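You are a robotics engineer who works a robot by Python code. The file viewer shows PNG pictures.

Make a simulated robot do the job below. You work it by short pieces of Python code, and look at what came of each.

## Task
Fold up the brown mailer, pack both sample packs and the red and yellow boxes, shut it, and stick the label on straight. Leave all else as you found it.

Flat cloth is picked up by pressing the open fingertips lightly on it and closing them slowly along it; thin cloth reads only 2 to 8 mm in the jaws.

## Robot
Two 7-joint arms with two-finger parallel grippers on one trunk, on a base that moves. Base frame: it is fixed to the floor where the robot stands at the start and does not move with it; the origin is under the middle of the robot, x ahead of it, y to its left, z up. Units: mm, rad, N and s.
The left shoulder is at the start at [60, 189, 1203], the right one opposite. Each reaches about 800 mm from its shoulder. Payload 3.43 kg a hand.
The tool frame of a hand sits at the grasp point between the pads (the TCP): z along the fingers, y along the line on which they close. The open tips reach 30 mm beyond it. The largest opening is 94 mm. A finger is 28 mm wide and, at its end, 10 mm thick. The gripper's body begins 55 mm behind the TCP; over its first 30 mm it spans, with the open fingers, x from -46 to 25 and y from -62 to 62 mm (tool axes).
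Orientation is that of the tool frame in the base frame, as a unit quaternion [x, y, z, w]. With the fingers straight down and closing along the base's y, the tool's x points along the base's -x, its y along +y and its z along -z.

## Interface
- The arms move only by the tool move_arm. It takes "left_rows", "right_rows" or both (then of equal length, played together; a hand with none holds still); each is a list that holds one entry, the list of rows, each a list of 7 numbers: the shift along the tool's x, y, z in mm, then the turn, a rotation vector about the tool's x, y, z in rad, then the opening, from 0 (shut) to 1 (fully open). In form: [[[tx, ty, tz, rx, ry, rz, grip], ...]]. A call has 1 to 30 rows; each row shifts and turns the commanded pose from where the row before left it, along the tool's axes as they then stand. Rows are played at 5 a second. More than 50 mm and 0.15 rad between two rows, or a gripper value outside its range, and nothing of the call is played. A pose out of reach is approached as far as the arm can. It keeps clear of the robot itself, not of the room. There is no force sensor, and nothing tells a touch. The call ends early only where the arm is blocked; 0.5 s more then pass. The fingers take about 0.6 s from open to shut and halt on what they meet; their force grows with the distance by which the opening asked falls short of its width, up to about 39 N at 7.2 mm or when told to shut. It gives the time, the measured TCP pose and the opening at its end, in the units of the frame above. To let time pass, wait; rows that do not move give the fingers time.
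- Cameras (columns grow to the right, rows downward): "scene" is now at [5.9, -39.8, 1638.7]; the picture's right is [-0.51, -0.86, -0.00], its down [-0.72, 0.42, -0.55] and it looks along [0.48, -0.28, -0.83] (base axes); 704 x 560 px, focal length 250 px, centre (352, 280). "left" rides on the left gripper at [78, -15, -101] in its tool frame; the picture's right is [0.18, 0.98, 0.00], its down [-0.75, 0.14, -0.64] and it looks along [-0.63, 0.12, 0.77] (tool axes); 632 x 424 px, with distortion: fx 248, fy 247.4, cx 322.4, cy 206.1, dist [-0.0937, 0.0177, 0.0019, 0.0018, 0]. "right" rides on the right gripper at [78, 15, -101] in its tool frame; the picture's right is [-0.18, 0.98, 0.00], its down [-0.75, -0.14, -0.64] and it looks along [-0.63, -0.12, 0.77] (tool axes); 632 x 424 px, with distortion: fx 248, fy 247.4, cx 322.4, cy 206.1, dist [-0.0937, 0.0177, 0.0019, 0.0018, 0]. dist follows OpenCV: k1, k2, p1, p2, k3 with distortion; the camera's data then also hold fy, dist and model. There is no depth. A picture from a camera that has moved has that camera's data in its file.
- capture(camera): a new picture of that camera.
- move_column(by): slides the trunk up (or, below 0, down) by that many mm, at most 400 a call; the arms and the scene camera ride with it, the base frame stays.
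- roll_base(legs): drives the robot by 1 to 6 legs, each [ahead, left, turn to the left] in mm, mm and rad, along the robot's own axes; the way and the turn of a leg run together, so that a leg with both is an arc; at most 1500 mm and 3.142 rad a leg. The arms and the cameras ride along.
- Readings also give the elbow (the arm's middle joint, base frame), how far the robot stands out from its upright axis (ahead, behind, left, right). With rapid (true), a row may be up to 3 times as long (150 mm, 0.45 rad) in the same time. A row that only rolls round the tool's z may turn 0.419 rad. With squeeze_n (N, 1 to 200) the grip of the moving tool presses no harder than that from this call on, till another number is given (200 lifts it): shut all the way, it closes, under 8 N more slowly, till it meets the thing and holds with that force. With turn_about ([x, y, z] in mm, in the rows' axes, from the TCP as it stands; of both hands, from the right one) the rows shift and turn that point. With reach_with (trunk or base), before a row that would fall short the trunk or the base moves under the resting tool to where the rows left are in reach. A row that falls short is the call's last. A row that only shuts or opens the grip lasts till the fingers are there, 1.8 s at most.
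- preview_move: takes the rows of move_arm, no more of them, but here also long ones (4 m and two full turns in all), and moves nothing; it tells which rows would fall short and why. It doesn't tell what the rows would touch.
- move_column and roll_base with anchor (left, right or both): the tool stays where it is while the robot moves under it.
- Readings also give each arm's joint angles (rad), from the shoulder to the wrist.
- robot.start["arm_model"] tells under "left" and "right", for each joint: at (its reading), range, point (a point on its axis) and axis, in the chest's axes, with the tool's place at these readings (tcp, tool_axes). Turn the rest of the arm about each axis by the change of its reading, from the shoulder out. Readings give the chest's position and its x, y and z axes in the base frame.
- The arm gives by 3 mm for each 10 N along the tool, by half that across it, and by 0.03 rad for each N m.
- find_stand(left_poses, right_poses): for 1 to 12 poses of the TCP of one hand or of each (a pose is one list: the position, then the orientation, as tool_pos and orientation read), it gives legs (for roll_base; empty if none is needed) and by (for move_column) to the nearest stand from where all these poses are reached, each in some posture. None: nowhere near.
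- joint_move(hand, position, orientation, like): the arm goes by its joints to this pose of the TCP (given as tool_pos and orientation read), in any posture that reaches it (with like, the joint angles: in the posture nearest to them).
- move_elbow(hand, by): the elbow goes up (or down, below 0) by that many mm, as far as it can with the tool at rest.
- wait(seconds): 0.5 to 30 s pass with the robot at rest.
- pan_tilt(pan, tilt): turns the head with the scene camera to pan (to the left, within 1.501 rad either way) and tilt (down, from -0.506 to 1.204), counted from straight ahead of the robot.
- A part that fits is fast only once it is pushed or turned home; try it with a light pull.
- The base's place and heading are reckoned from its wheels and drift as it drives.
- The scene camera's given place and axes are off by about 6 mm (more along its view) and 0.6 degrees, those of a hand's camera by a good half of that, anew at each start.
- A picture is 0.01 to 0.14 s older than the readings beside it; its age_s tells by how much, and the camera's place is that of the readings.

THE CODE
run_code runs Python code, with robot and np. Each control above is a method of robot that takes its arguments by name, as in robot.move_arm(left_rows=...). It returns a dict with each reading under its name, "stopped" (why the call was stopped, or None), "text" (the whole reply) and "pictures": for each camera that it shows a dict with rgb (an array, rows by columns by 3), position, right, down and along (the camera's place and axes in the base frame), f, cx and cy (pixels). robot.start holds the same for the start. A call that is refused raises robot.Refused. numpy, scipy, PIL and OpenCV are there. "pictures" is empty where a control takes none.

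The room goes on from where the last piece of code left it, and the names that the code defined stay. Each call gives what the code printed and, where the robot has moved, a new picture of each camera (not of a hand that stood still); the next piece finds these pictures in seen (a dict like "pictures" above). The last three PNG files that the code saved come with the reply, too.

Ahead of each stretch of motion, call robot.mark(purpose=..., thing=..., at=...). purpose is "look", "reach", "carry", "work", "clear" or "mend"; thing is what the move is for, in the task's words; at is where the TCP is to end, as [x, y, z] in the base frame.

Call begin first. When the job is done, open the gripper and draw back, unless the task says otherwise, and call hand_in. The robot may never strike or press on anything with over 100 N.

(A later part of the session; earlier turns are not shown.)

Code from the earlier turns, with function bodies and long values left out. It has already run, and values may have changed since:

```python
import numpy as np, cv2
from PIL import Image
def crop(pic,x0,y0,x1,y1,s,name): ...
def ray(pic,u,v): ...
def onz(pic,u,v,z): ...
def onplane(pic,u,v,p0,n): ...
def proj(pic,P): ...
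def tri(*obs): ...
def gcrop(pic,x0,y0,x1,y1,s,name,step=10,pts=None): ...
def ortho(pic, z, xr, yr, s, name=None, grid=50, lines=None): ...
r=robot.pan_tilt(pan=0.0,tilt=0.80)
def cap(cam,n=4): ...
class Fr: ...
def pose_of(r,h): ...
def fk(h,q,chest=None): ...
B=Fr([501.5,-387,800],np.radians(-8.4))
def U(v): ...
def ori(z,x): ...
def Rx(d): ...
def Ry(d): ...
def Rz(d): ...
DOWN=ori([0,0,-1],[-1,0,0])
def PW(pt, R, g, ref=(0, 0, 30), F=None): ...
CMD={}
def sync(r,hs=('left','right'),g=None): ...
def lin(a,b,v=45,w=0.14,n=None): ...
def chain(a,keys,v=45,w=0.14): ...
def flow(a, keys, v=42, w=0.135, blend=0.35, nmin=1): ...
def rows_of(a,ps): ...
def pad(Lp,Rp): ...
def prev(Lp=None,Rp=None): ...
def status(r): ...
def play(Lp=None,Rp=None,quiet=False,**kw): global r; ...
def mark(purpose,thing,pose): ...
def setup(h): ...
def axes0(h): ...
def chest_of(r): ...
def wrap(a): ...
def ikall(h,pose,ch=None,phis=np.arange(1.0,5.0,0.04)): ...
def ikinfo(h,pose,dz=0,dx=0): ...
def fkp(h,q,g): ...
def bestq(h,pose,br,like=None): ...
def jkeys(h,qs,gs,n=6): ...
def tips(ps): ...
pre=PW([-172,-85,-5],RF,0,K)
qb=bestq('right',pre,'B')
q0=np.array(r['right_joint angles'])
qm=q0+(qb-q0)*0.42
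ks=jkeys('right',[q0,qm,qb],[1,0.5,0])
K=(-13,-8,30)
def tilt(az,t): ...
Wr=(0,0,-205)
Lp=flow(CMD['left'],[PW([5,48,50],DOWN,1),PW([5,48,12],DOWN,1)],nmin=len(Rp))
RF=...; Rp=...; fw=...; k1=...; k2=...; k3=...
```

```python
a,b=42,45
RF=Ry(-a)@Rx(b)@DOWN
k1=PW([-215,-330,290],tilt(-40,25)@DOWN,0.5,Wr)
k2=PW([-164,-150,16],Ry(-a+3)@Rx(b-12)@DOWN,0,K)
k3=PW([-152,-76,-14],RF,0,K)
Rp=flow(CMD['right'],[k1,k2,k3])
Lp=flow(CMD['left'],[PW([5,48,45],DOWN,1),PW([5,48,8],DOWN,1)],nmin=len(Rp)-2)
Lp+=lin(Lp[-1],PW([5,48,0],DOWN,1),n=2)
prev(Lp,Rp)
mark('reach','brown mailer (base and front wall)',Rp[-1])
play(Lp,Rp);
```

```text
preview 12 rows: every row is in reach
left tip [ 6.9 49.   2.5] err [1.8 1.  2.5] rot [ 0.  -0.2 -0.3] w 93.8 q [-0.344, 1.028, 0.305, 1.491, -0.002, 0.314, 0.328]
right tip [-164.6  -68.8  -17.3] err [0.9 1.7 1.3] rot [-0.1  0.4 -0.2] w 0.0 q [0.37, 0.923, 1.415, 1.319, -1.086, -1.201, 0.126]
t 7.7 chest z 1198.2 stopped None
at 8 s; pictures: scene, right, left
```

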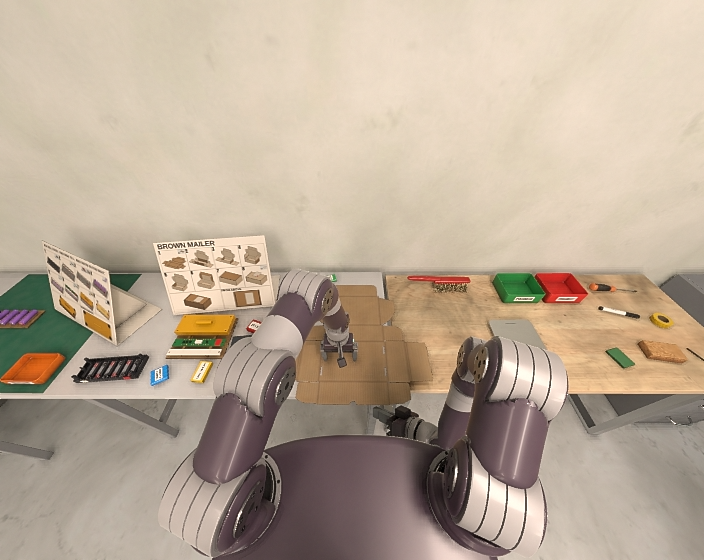

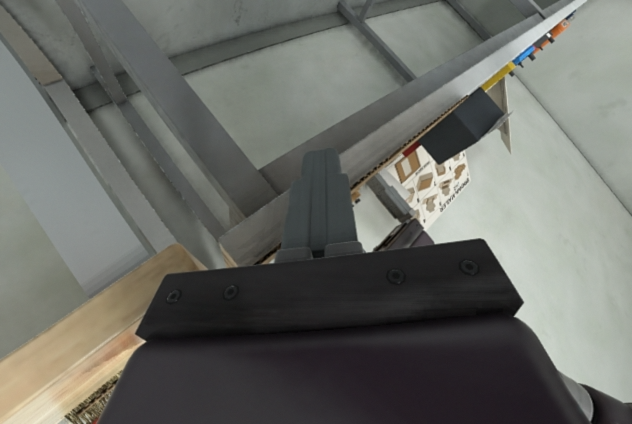

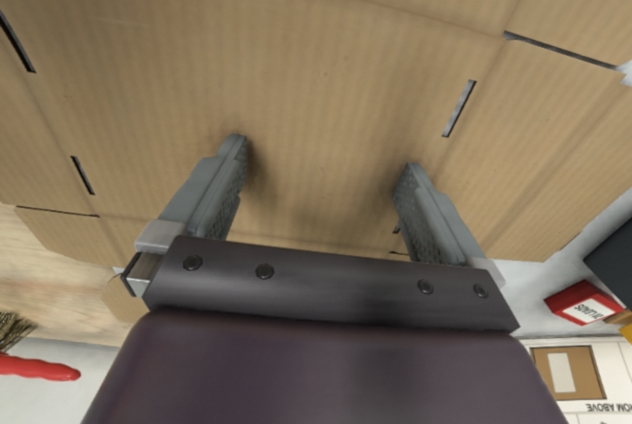

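```python
Lp=lin(CMD['left'],PW([5,48,-2],DOWN,1),n=1)
Rp=[fw(-3)]+[fw(t) for t in (0,8,20,34,48,62,76,90,103,114,122,125)]
mark('work','brown mailer: front wall',Rp[-1])
play(Lp,Rp)
Lb=robot.capture(camera='left')['pictures']['left'];Rb=robot.capture(camera='right')['pictures']['right'];Sb=robot.capture(camera='scene')['pictures']['scene']
play(None,[fw(t) for t in (112,95,78,62)])
Image.fromarray(np.vstack([Lb['rgb'],Rb['rgb']])).save('a.png')
```

```text
left tip [ 7.8 48.2  3. ] err [2.6 0.2 5. ] rot [ 0.  -0.3  0.1] w 94.2 q [-0.346, 1.031, 0.304, 1.485, -0.003, 0.314, 0.335]
right tip [-64.2 -61.4  42.3] err [-0.8  2.8  2.5] rot [ 0.3 -0.2  0.3] w 0.0 q [0.178, 0.688, 1.22, 1.468, -1.035, -1.133, 0.428]
t 10.6 chest z 1198.3 stopped None
left tip [ 7.8 48.2  3. ] err [2.6 0.2 5. ] rot [-0.1 -0.4  0.1] w 94.2 q [-0.344, 1.03, 0.305, 1.489, -0.003, 0.312, 0.335]
right tip [-115.3  -63.5   42.4] err [0.4 0.8 1.6] rot [ 0.  -0.1  0. ] w 0.0 q [0.227, 0.656, 1.328, 1.545, -1.014, -1.197, 0.276]
t 11.9 chest z 1198.3 stopped None
at 12 s; pictures: scene, right, a.png
```

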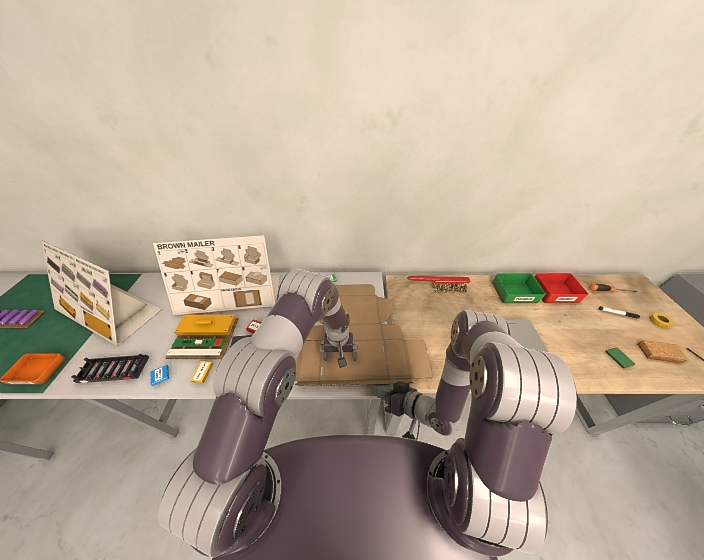

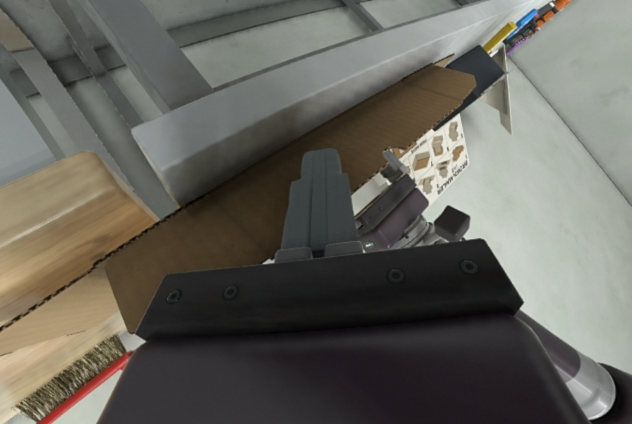

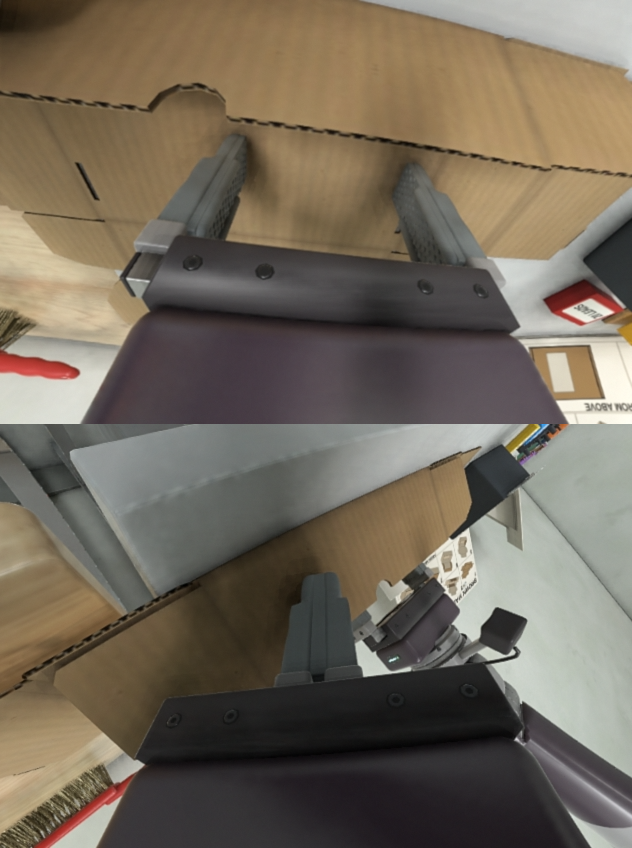

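```python
T_=3.0
def H4(Rm=np.eye(3),t=(0,0,0)):
    M=np.eye(4);M[:3,:3]=Rm;M[:3,3]=t;return M
HW,HL,HH=76.5,118.,72.
def boxmodel(st):
    # returns {name:(4x4 frame, polygon in the frame)}; mid-plane z=1.5 ; frame: x runs away from the hinge, y along it, z = inner face
    o={};M0=H4(Rz(st.get('yaw',0))@Rx(st.get('roll',0))@Ry(st.get('pitch',0)),(st.get('x',0),st.get('y',0),1.5+st.get('z',0)))
    def ch(M,t,az,ang): return M@H4(Rz(az),t)@H4(Ry(-ang))
    o['base']=(M0,[(-HW,-HL),(HW,-HL),(HW,HL),(-HW,HL)])
    for sy in(1,-1):
        for sx in(1,-1): o['slot%d%d'%(sx,sy)]=(M0,[(sx*25,sy*108.5),(sx*56.5,sy*108.5),(sx*56.5,sy*113.5),(sx*25,sy*113.5)])
    F=ch(M0,(-HW,0,0),180,st.get('F',0));o['F']=(F,[(0,-114),(72,-114),(72,-10),(63,0),(72,10),(72,114),(0,114)])
    Bk=ch(M0,(HW,0,0),0,st.get('B',0));o['B']=(Bk,[(0,-114),(72,-114),(72,114),(0,114)])
    ear=lambda s:[(0,s*2.5),(67,s*2.5),(71,s*7),(71,s*55),(49,s*67),(0,s*70)]
    o['FL']=(ch(F,(0,-114,0),-90,st.get('FL',0)),ear(1));o['FR']=(ch(F,(0,114,0),90,st.get('FR',0)),ear(-1))
    o['BL']=(ch(Bk,(0,114,0),90,st.get('BL',0)),ear(-1));o['BR']=(ch(Bk,(0,-114,0),-90,st.get('BR',0)),ear(1))
    D=ch(Bk,(72.5,0,0),0,st.get('D',0));o['D']=(D,[(0,-106),(152,-106),(152,106),(0,106)])
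    wing=lambda s:[(0,s*3),(22,s*10),(42,s*27),(57,s*50),(64,s*78),(64,s*123),(0,s*146)]
    o['WL']=(ch(D,(0,106,0),90,st.get('WL',0)),wing(-1));o['WR']=(ch(D,(0,-106,0),-90,st.get('WR',0)),wing(1))
    o['T']=(ch(D,(152,0,0),0,st.get('T',0)),[(0,-101),(50,-101),(62,-96),(67,-84),(67,84),(62,96),(50,101),(0,101)])
    for n,s in(('L',1),('R',-1)):
        O=ch(M0,(0,s*HL,0),s*90,st.get('O'+n,0));o['O'+n]=(O,[(0,-77),(72,-77),(72,77),(0,77)])
        Sx=ch(O,(72,0,0),0,st.get('S'+n,st.get('I'+n,0)/2));o['S'+n]=(Sx,[(0,-73.5),(7,-73.5),(7,73.5),(0,73.5)])
        I=ch(Sx,(7,0,0),0,st.get('I'+n,0)-st.get('S'+n,st.get('I'+n,0)/2));o['I'+n]=(I,[(0,-73.5),(69.5,-70),(69.5,-54),(73,-53),(73,-28),(69.5,-27),(69.5,27),(73,28),(73,53),(69.5,54),(69.5,70),(0,73.5)])
    return o
def bp(st,name,x,y,z=0):
    M=boxmodel(st)[name][0];return M[:3,:3]@np.array([x,y,z],float)+M[:3,3]
def overlay(pic,st,name=None,box=None,s=2,only=None,extra=None):
    a=pic['rgb'];x0,y0,x1,y1=box or (0,0,a.shape[1],a.shape[0])
    im=np.array(Image.fromarray(a).crop((x0,y0,x1,y1)).resize((int((x1-x0)*s),int((y1-y0)*s)),Image.BICUBIC));ov=im.copy()
    pb=B.pic(pic)
    def poly(Pts,col):
        Q=np.vstack([np.linspace(Pts[i],Pts[(i+1)%len(Pts)],12) for i in range(len(Pts))])
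        d=Q-pb['position'];dep=d@pb['along'];ok=(dep>5)&(np.hypot(d@pb['right'],d@pb['down'])<2.0*dep)
        uv=(proj(pb,Q)+0.5-[x0,y0])*s-0.5
        for i in range(len(Q)-1):
            if ok[i] and ok[i+1]: cv2.line(ov,tuple(np.round(uv[i]*16).astype(int).tolist()),tuple(np.round(uv[i+1]*16).astype(int).tolist()),col,1,cv2.LINE_AA,4)
    if st is not None:
      for k,(M,pl) in boxmodel(st).items():
        if only and k not in only: continue
        poly(np.array([M[:3,:3]@np.array([x,y,0.])+M[:3,3] for x,y in pl]),(0,255,0) if k[0] not in 'OSI' else (0,255,255))
    for e in extra or []: poly(np.array(e,float),(255,0,255))
    im=cv2.addWeighted(im,0.4,ov,0.6,0)
    if name: Image.fromarray(im).save(name)
    return im
from scipy.optimize import least_squares
def fit(st,keys,obs,verbose=True):
    # obs: (pic,panel,(x,y,z),(u,v))
    def res(x):
        s=dict(st);s.update(zip(keys,x))
        return np.concatenate([proj(B.pic(p),bp(s,n,*q))[0]-uv for p,n,q,uv in obs])
    o=least_squares(res,[st.get(k,0.) for k in keys],diff_step=None,x_scale=1.0)
    s=dict(st);s.update({k:round(float(v),1) for k,v in zip(keys,o.x)})
    if verbose: print({k:s[k] for k in keys},'res',o.fun)
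    return s
L2=cap('left',2);R2=cap('right',2);S2=cap('scene',2)
st={'F':85}
overlay(L2,st,'a.png');overlay(R2,st,'b.png');overlay(S2,st,'c.png',(270,270,460,420),6);
```

```text
at 12 s; pictures: a.png, b.png, c.png
```

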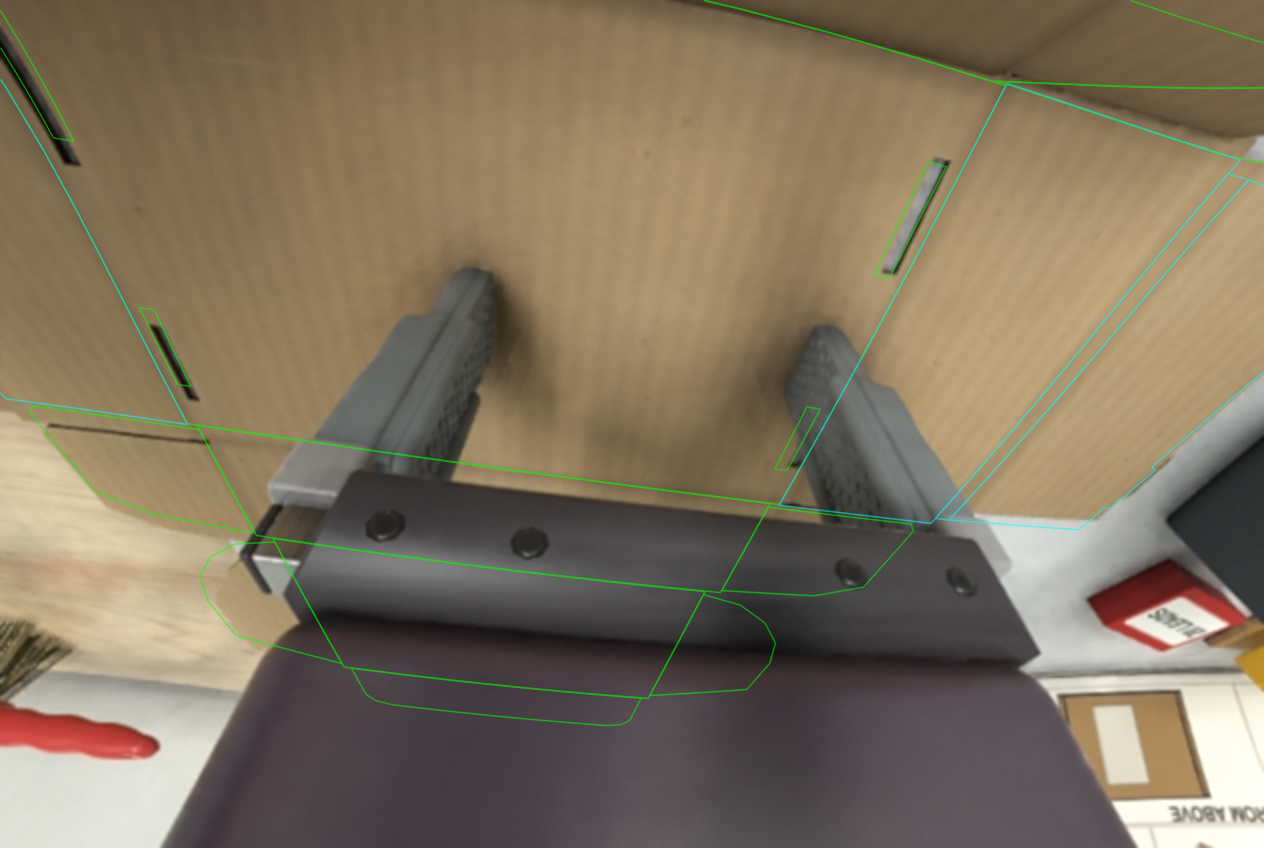

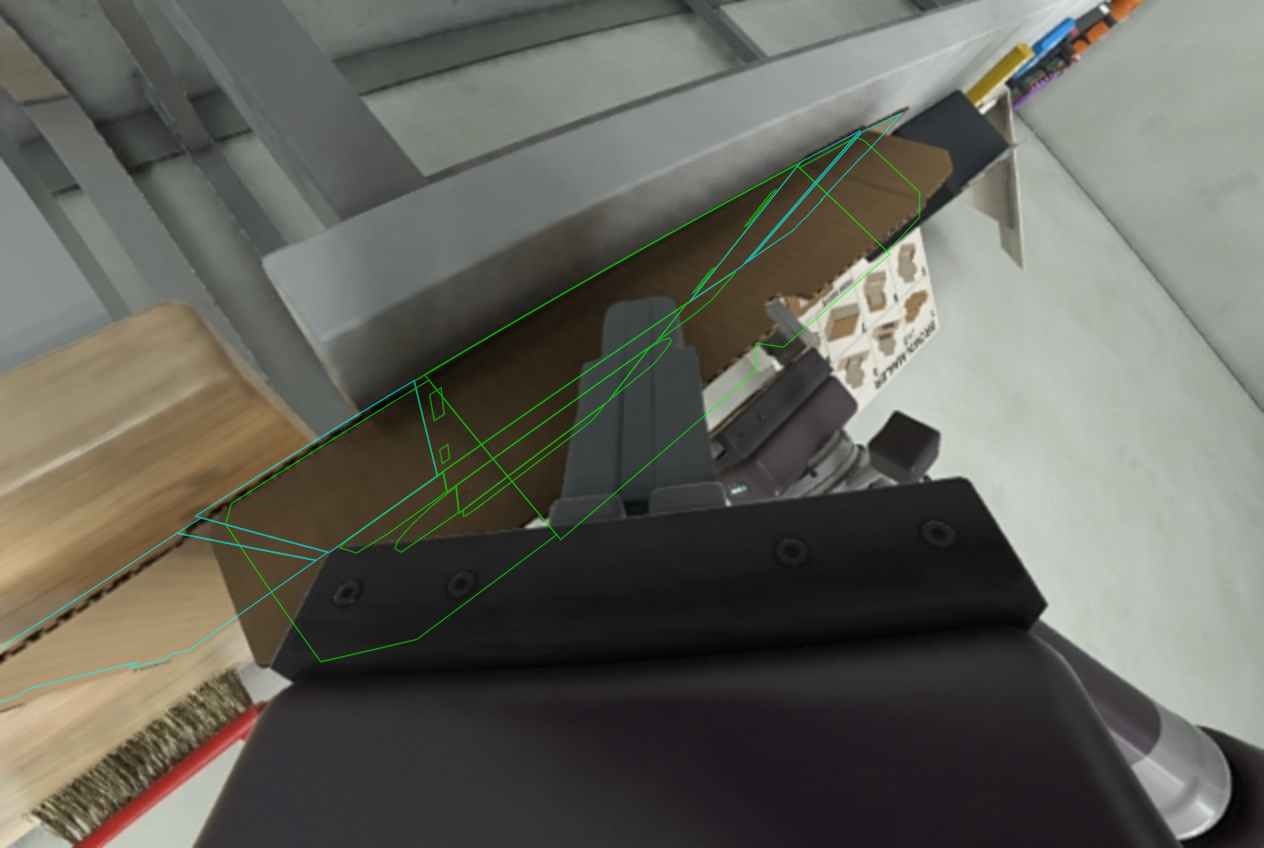

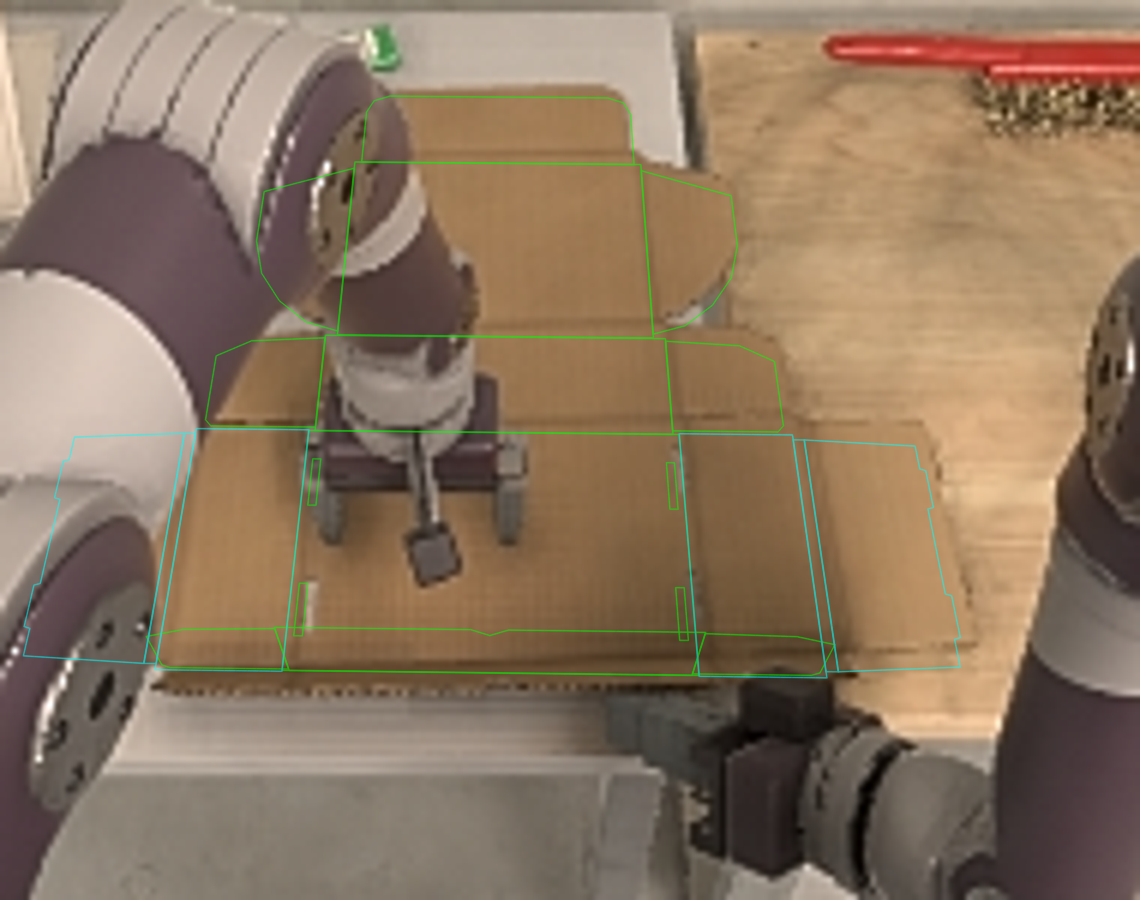

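```python
st=fit({'F':60},['x','y','yaw','F'],[(L2,'base',(-56.5,111,1.5),(470.5,80)),(L2,'base',(-25,111,1.5),(444.5,136.5)),(L2,'base',(-25,-111,1.5),(35.5,81.5)),(L2,'base',(25,-111,1.5),(77,162.5)),(L2,'base',(56.5,-111,1.5),(96.5,199.5)),
   (R2,'FL',(71,55,0),(474,75.5)),(R2,'FL',(49,67,0),(475,87)),(R2,'FR',(71,-55,0),(127.5,332))])
mark('work','brown mailer: front wall',fw(25))
play(None,[fw(t) for t in (48,36,25)])
R3=cap('right',2);S3=cap('scene',2);L3=cap('left',2)
overlay(R3,dict(st,F=40),'a.png',only=['F','FL','FR']);
```

```text
{'x': 2.0, 'y': -0.2, 'yaw': 2.0, 'F': 58.0} res [-3.  -2.6 -3.6 -1.2 -2.6  0.3 -1.   0.5 -0.9  0.6 -1.5 -1.1  0.5 -4.   6.1 -5. ]
left tip [ 7.8 48.2  3. ] err [2.6 0.2 5. ] rot [-0.1 -0.4  0.1] w 94.2 q [-0.344, 1.028, 0.305, 1.489, -0.003, 0.312, 0.335]
right tip [-140.7  -62.1    9.3] err [ 1.1  2.2 -0.5] rot [ 0.  -0.  -0.1] w 0.0 q [0.269, 0.798, 1.379, 1.433, -1.025, -1.225, 0.194]
t 12.8 chest z 1198.3 stopped None
at 13 s; pictures: scene, right, a.png
```

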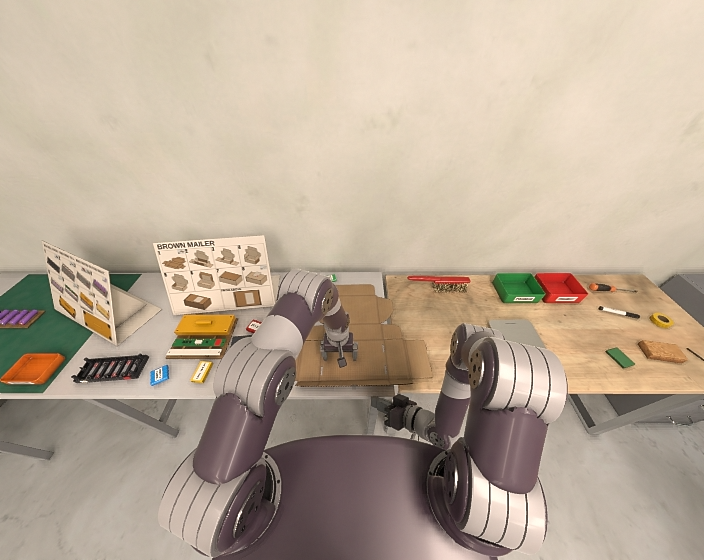

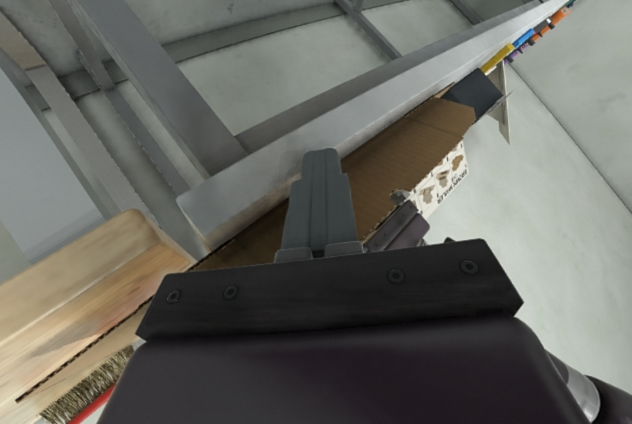

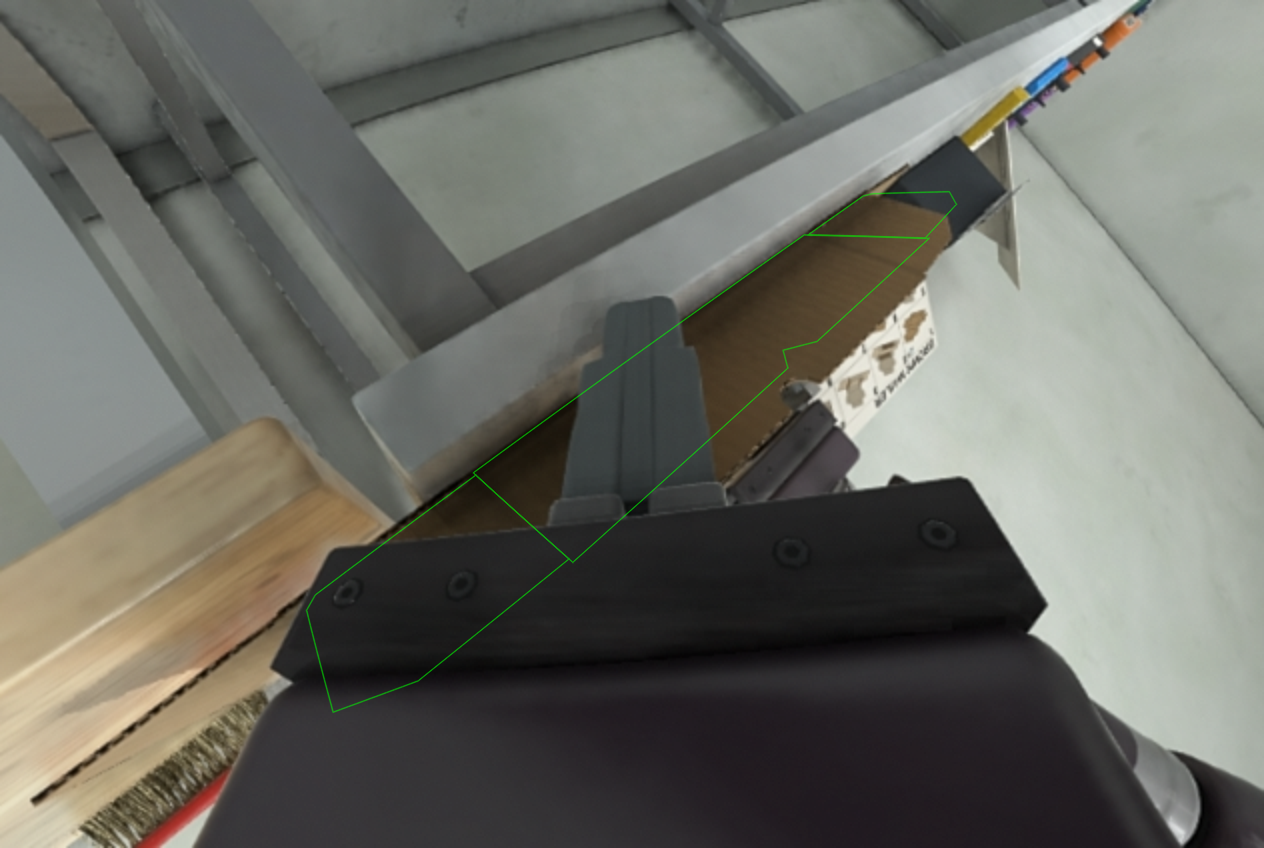

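```python
s3=fit(st,['F'],[(R3,'FL',(71,55,0),(472.5,108.5)),(R3,'F',(63,0,0),(392,191))])
sb=fit(dict(st,F=120),['F'],[(Lb,'F',(72,-114,0),(551,169)),(Lb,'F',(72,-10,0),(226,118)),(Lb,'F',(72,10,0),(151,108))])
overlay(R3,s3,'a.png',(330,50,560,280),4,only=['F','FL','FR']);overlay(Lb,sb,'b.png',only=['F','FL','FR','base']);overlay(Sb,sb,'c.png',(270,270,460,420),6);
```

```text
{'F': 55.7} res [-0.2 -0.9 -0.4  0.6]
{'F': 117.9} res [-11.5  -0.7 -14.   -1.4  -8.6   0.9]
at 13 s; pictures: a.png, b.png, c.png
```

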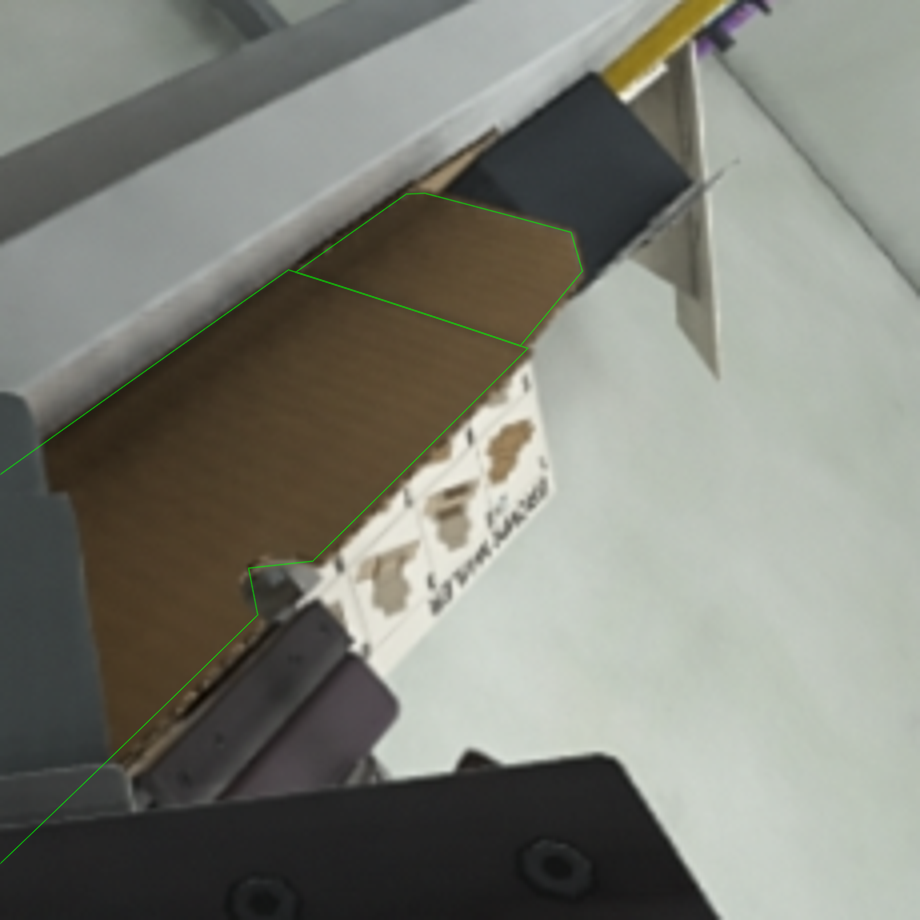

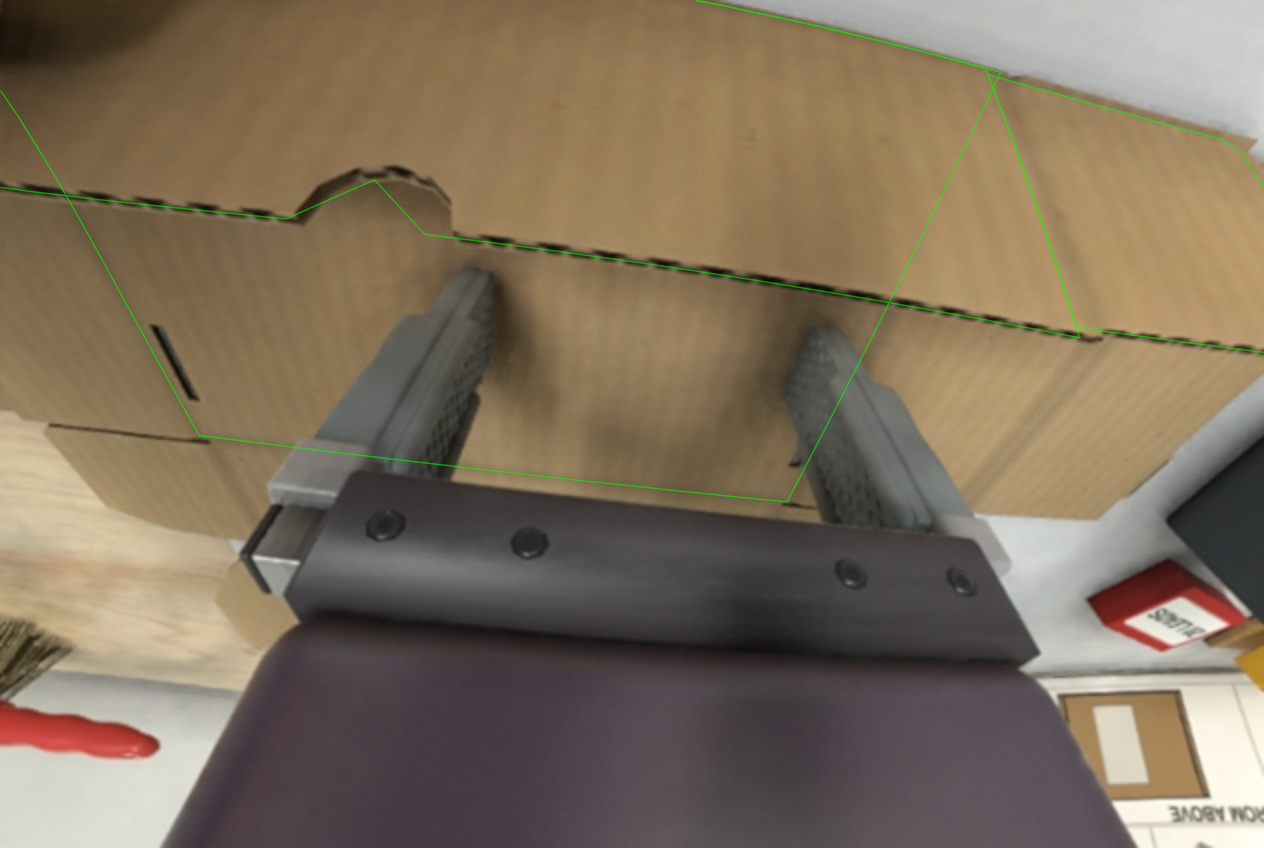

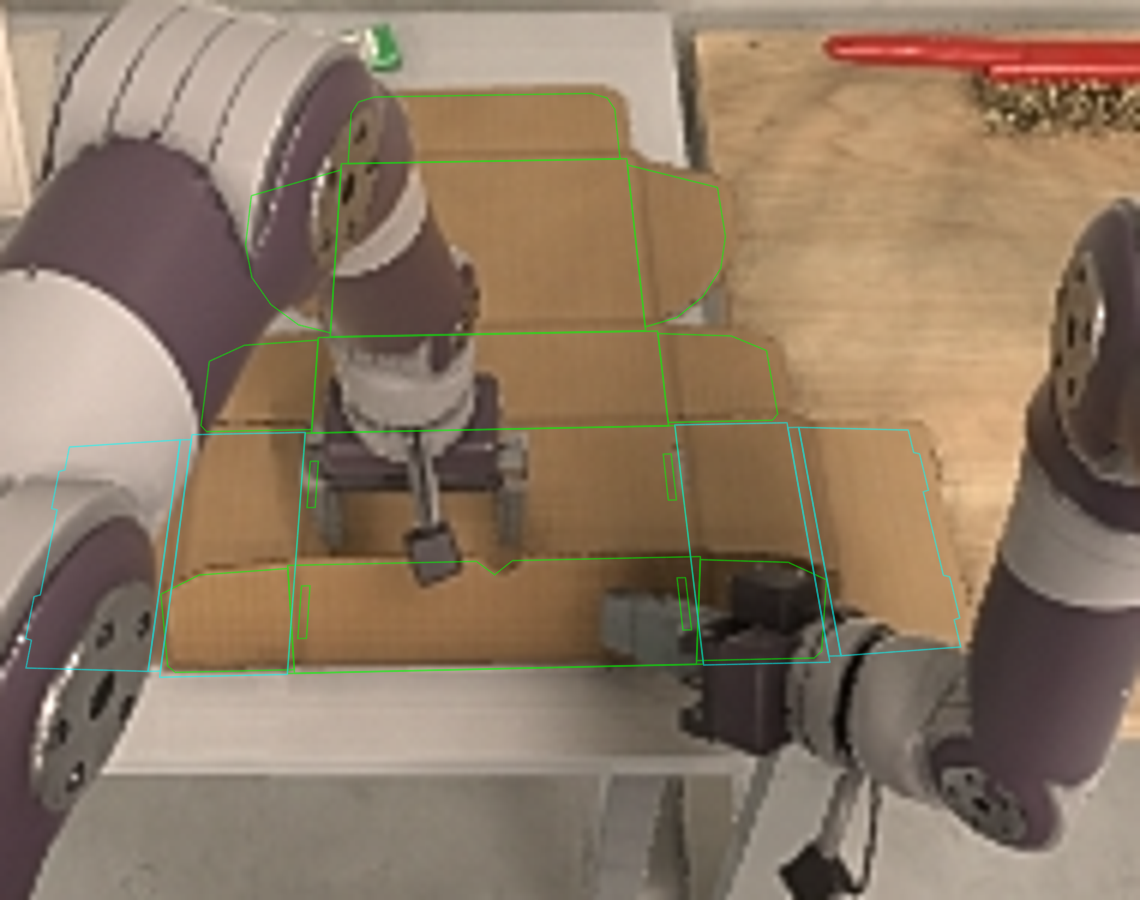

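```python
st=dict(s3,y=1.5,x=2.0,yaw=1.8)
def tipverts(g,side=0):
    h=g*47;V=[]
    for sy in ((1,-1) if side==0 else (side,)):
        for sx in(1,-1):
            V+=[(sx*12,sy*(h+8.5),30),(sx*12,sy*h,30)]
    return np.array(V,float)
def touch(Rm,g,pt,n,side=0,soft=1.5):
    # pose whose fingertip touches point pt of a face with outward normal n
    V=tipverts(g,side);d=(V@Rm.T)@np.array(n,float);w=np.exp(-(d-d.min())/soft);ref=(V*w[:,None]).sum(0)/w.sum()
    off=(Rm@ref)@np.array(n)-d.min()
    return PW(np.array(pt)+np.array(n)*off,Rm,g,ref)
def onpanel(s,name,x,y,Rm,g=0,face=-1,gap=0,side=0):
    M=boxmodel(s)[name][0];n=M[:3,2]*face
    return touch(Rm,g,M[:3,:3]@np.array([x,y,0.])+M[:3,3]+n*(1.5+gap),n,side)
f2=lambda t,gap=0,y=45:onpanel(dict(st,F=t),'F',52,y,RF,gap=gap)
Rp=[f2(50,3,58)]+[f2(t) for t in (68,88,108,126,140,151,157,158,158,158)]
print(tips(Rp));prev(None,Rp)
mark('work','brown mailer: front wall',Rp[-1])
play(None,Rp)
Lb=cap('left',1)
play(None,[f2(t) for t in (145,125,103,82,62)])
L4=cap('left',2);R4=cap('right',2)
overlay(Lb,dict(st,F=157),'a.png',only=['F','FL','FR','base']);overlay(R4,dict(st,F=90),'b.png',only=['F','FL','FR']);
```

```text
[[-118.5  -59.9   30.5]
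 [-105.8  -43.2   43.3]
 [ -89.2  -40.9   49.1]
 [ -71.4  -39.8   47.7]
 [ -56.2  -39.2   41.5]
 [ -36.   -38.9   43. ]
 [ -23.9  -38.7   40.2]
 [ -20.9  -38.7   35.7]
 [ -20.5  -38.7   34.9]
 [ -20.5  -38.7   34.9]
 [ -20.5  -38.7   34.9]]
preview 11 rows: every row is in reach
left tip [ 7.9 48.3  3.4] err [2.7 0.2 5.4] rot [ 0.  -0.3  0.1] w 93.3 q [-0.342, 1.035, 0.302, 1.482, -0.002, 0.318, 0.333]
right tip [-24.2 -36.3  38.4] err [-3.6  2.2  3.4] rot [ 0.4 -0.2  0.5] w 0.0 q [0.054, 0.749, 1.129, 1.389, -0.969, -1.093, 0.545]
t 15.0 chest z 1197.8 stopped None
left tip [ 7.7 48.2  3.4] err [2.5 0.2 5.4] rot [ 0.  -0.3  0. ] w 93.4 q [-0.344, 1.028, 0.305, 1.489, -0.005, 0.312, 0.332]
right tip [-109.7  -42.8   40.2] err [0.2 1.5 0. ] rot [-0.  -0.2 -0.2] w 0.0 q [0.099, 0.668, 1.316, 1.541, -0.908, -1.234, 0.307]
t 16.4 chest z 1197.8 stopped None
at 16 s; pictures: scene, right, a.png, b.png
```

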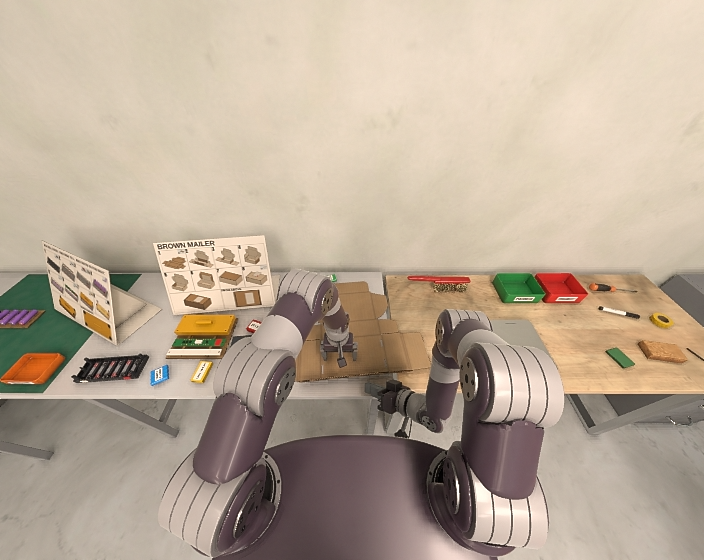

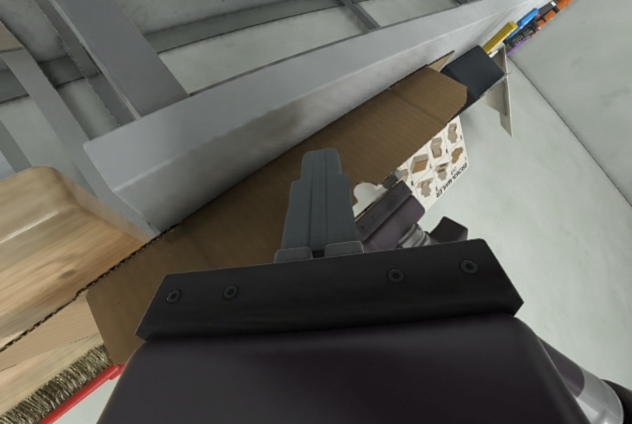

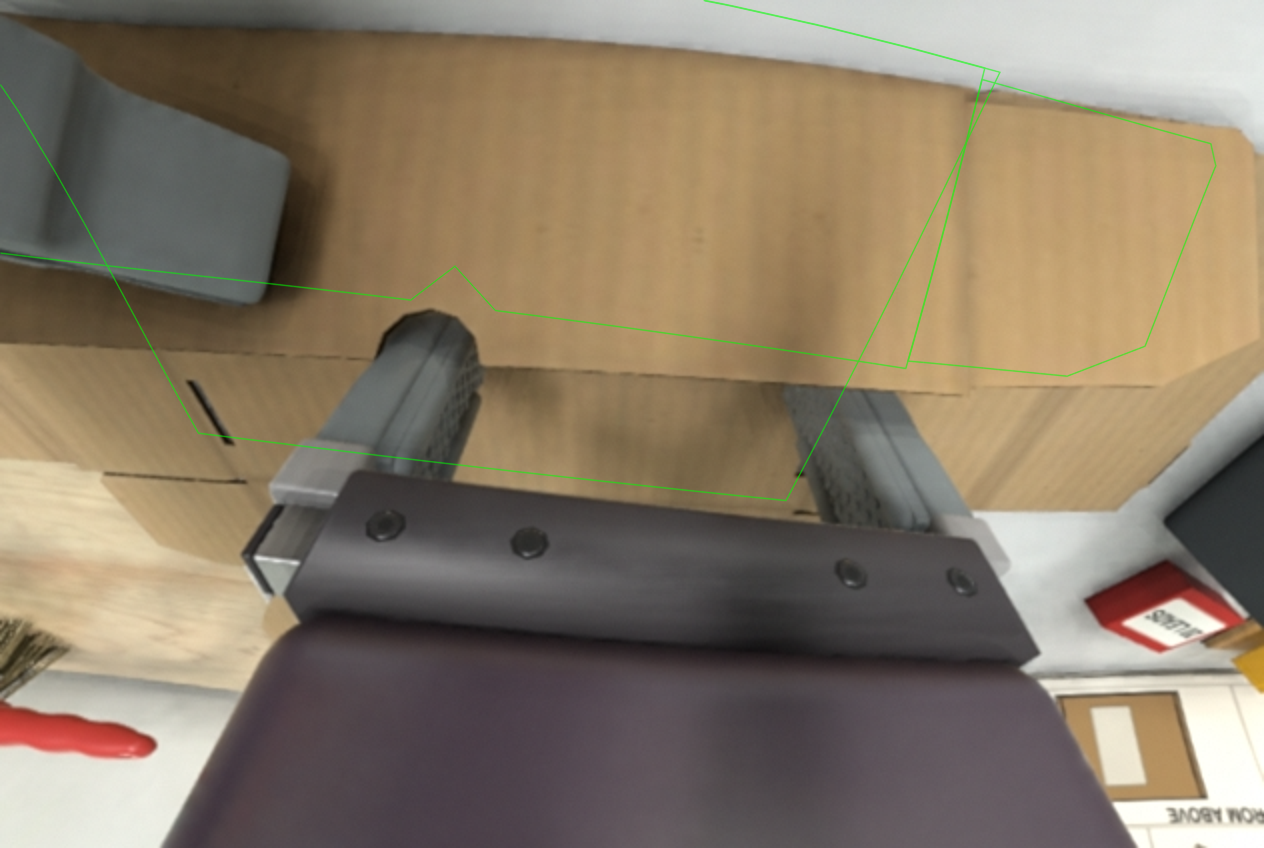

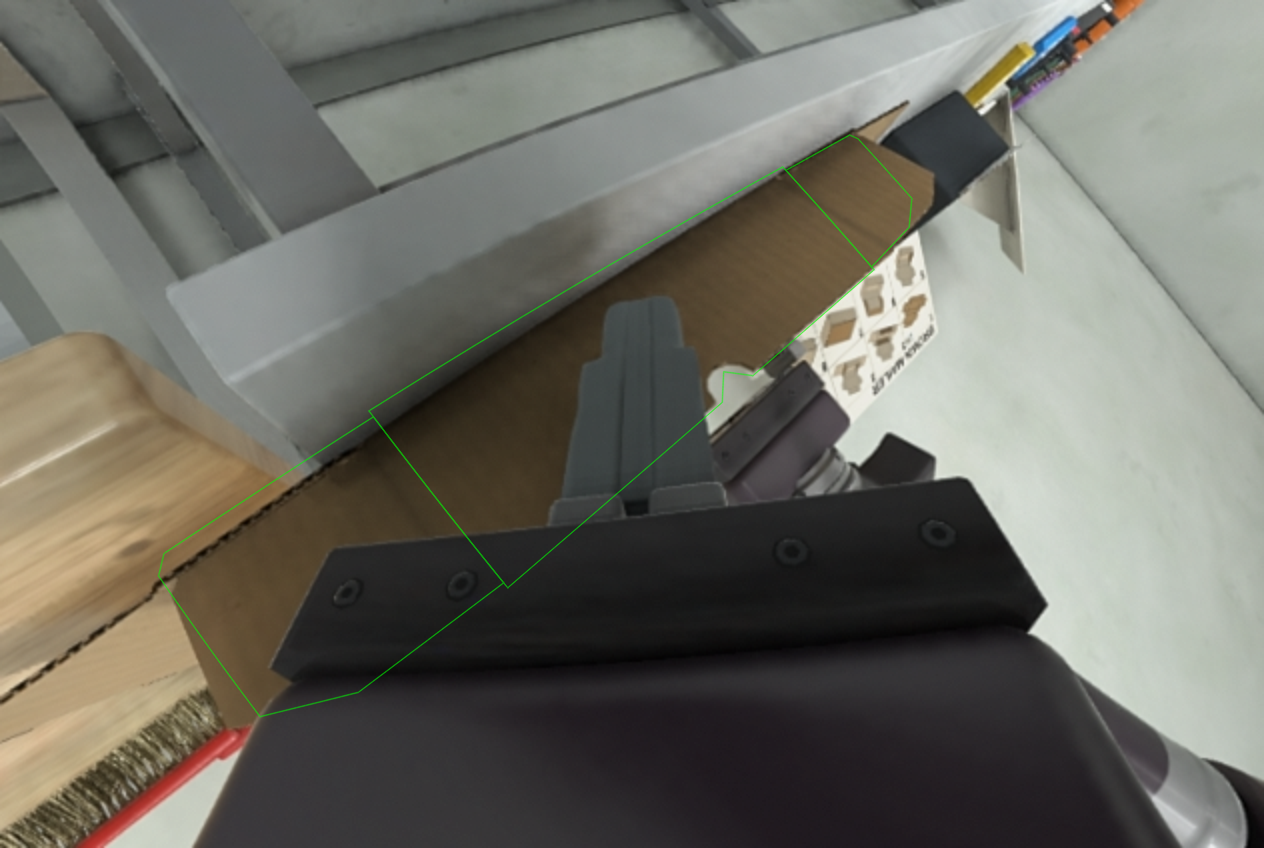

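```python
gcrop(L4,0,0,632,424,2,'a.png',20)
gcrop(R4,380,30,520,170,7,'b.png',10)
gcrop(seen['scene'],270,270,460,420,6,'c.png',10)
```

```text
at 16 s; pictures: a.png, b.png, c.png
```

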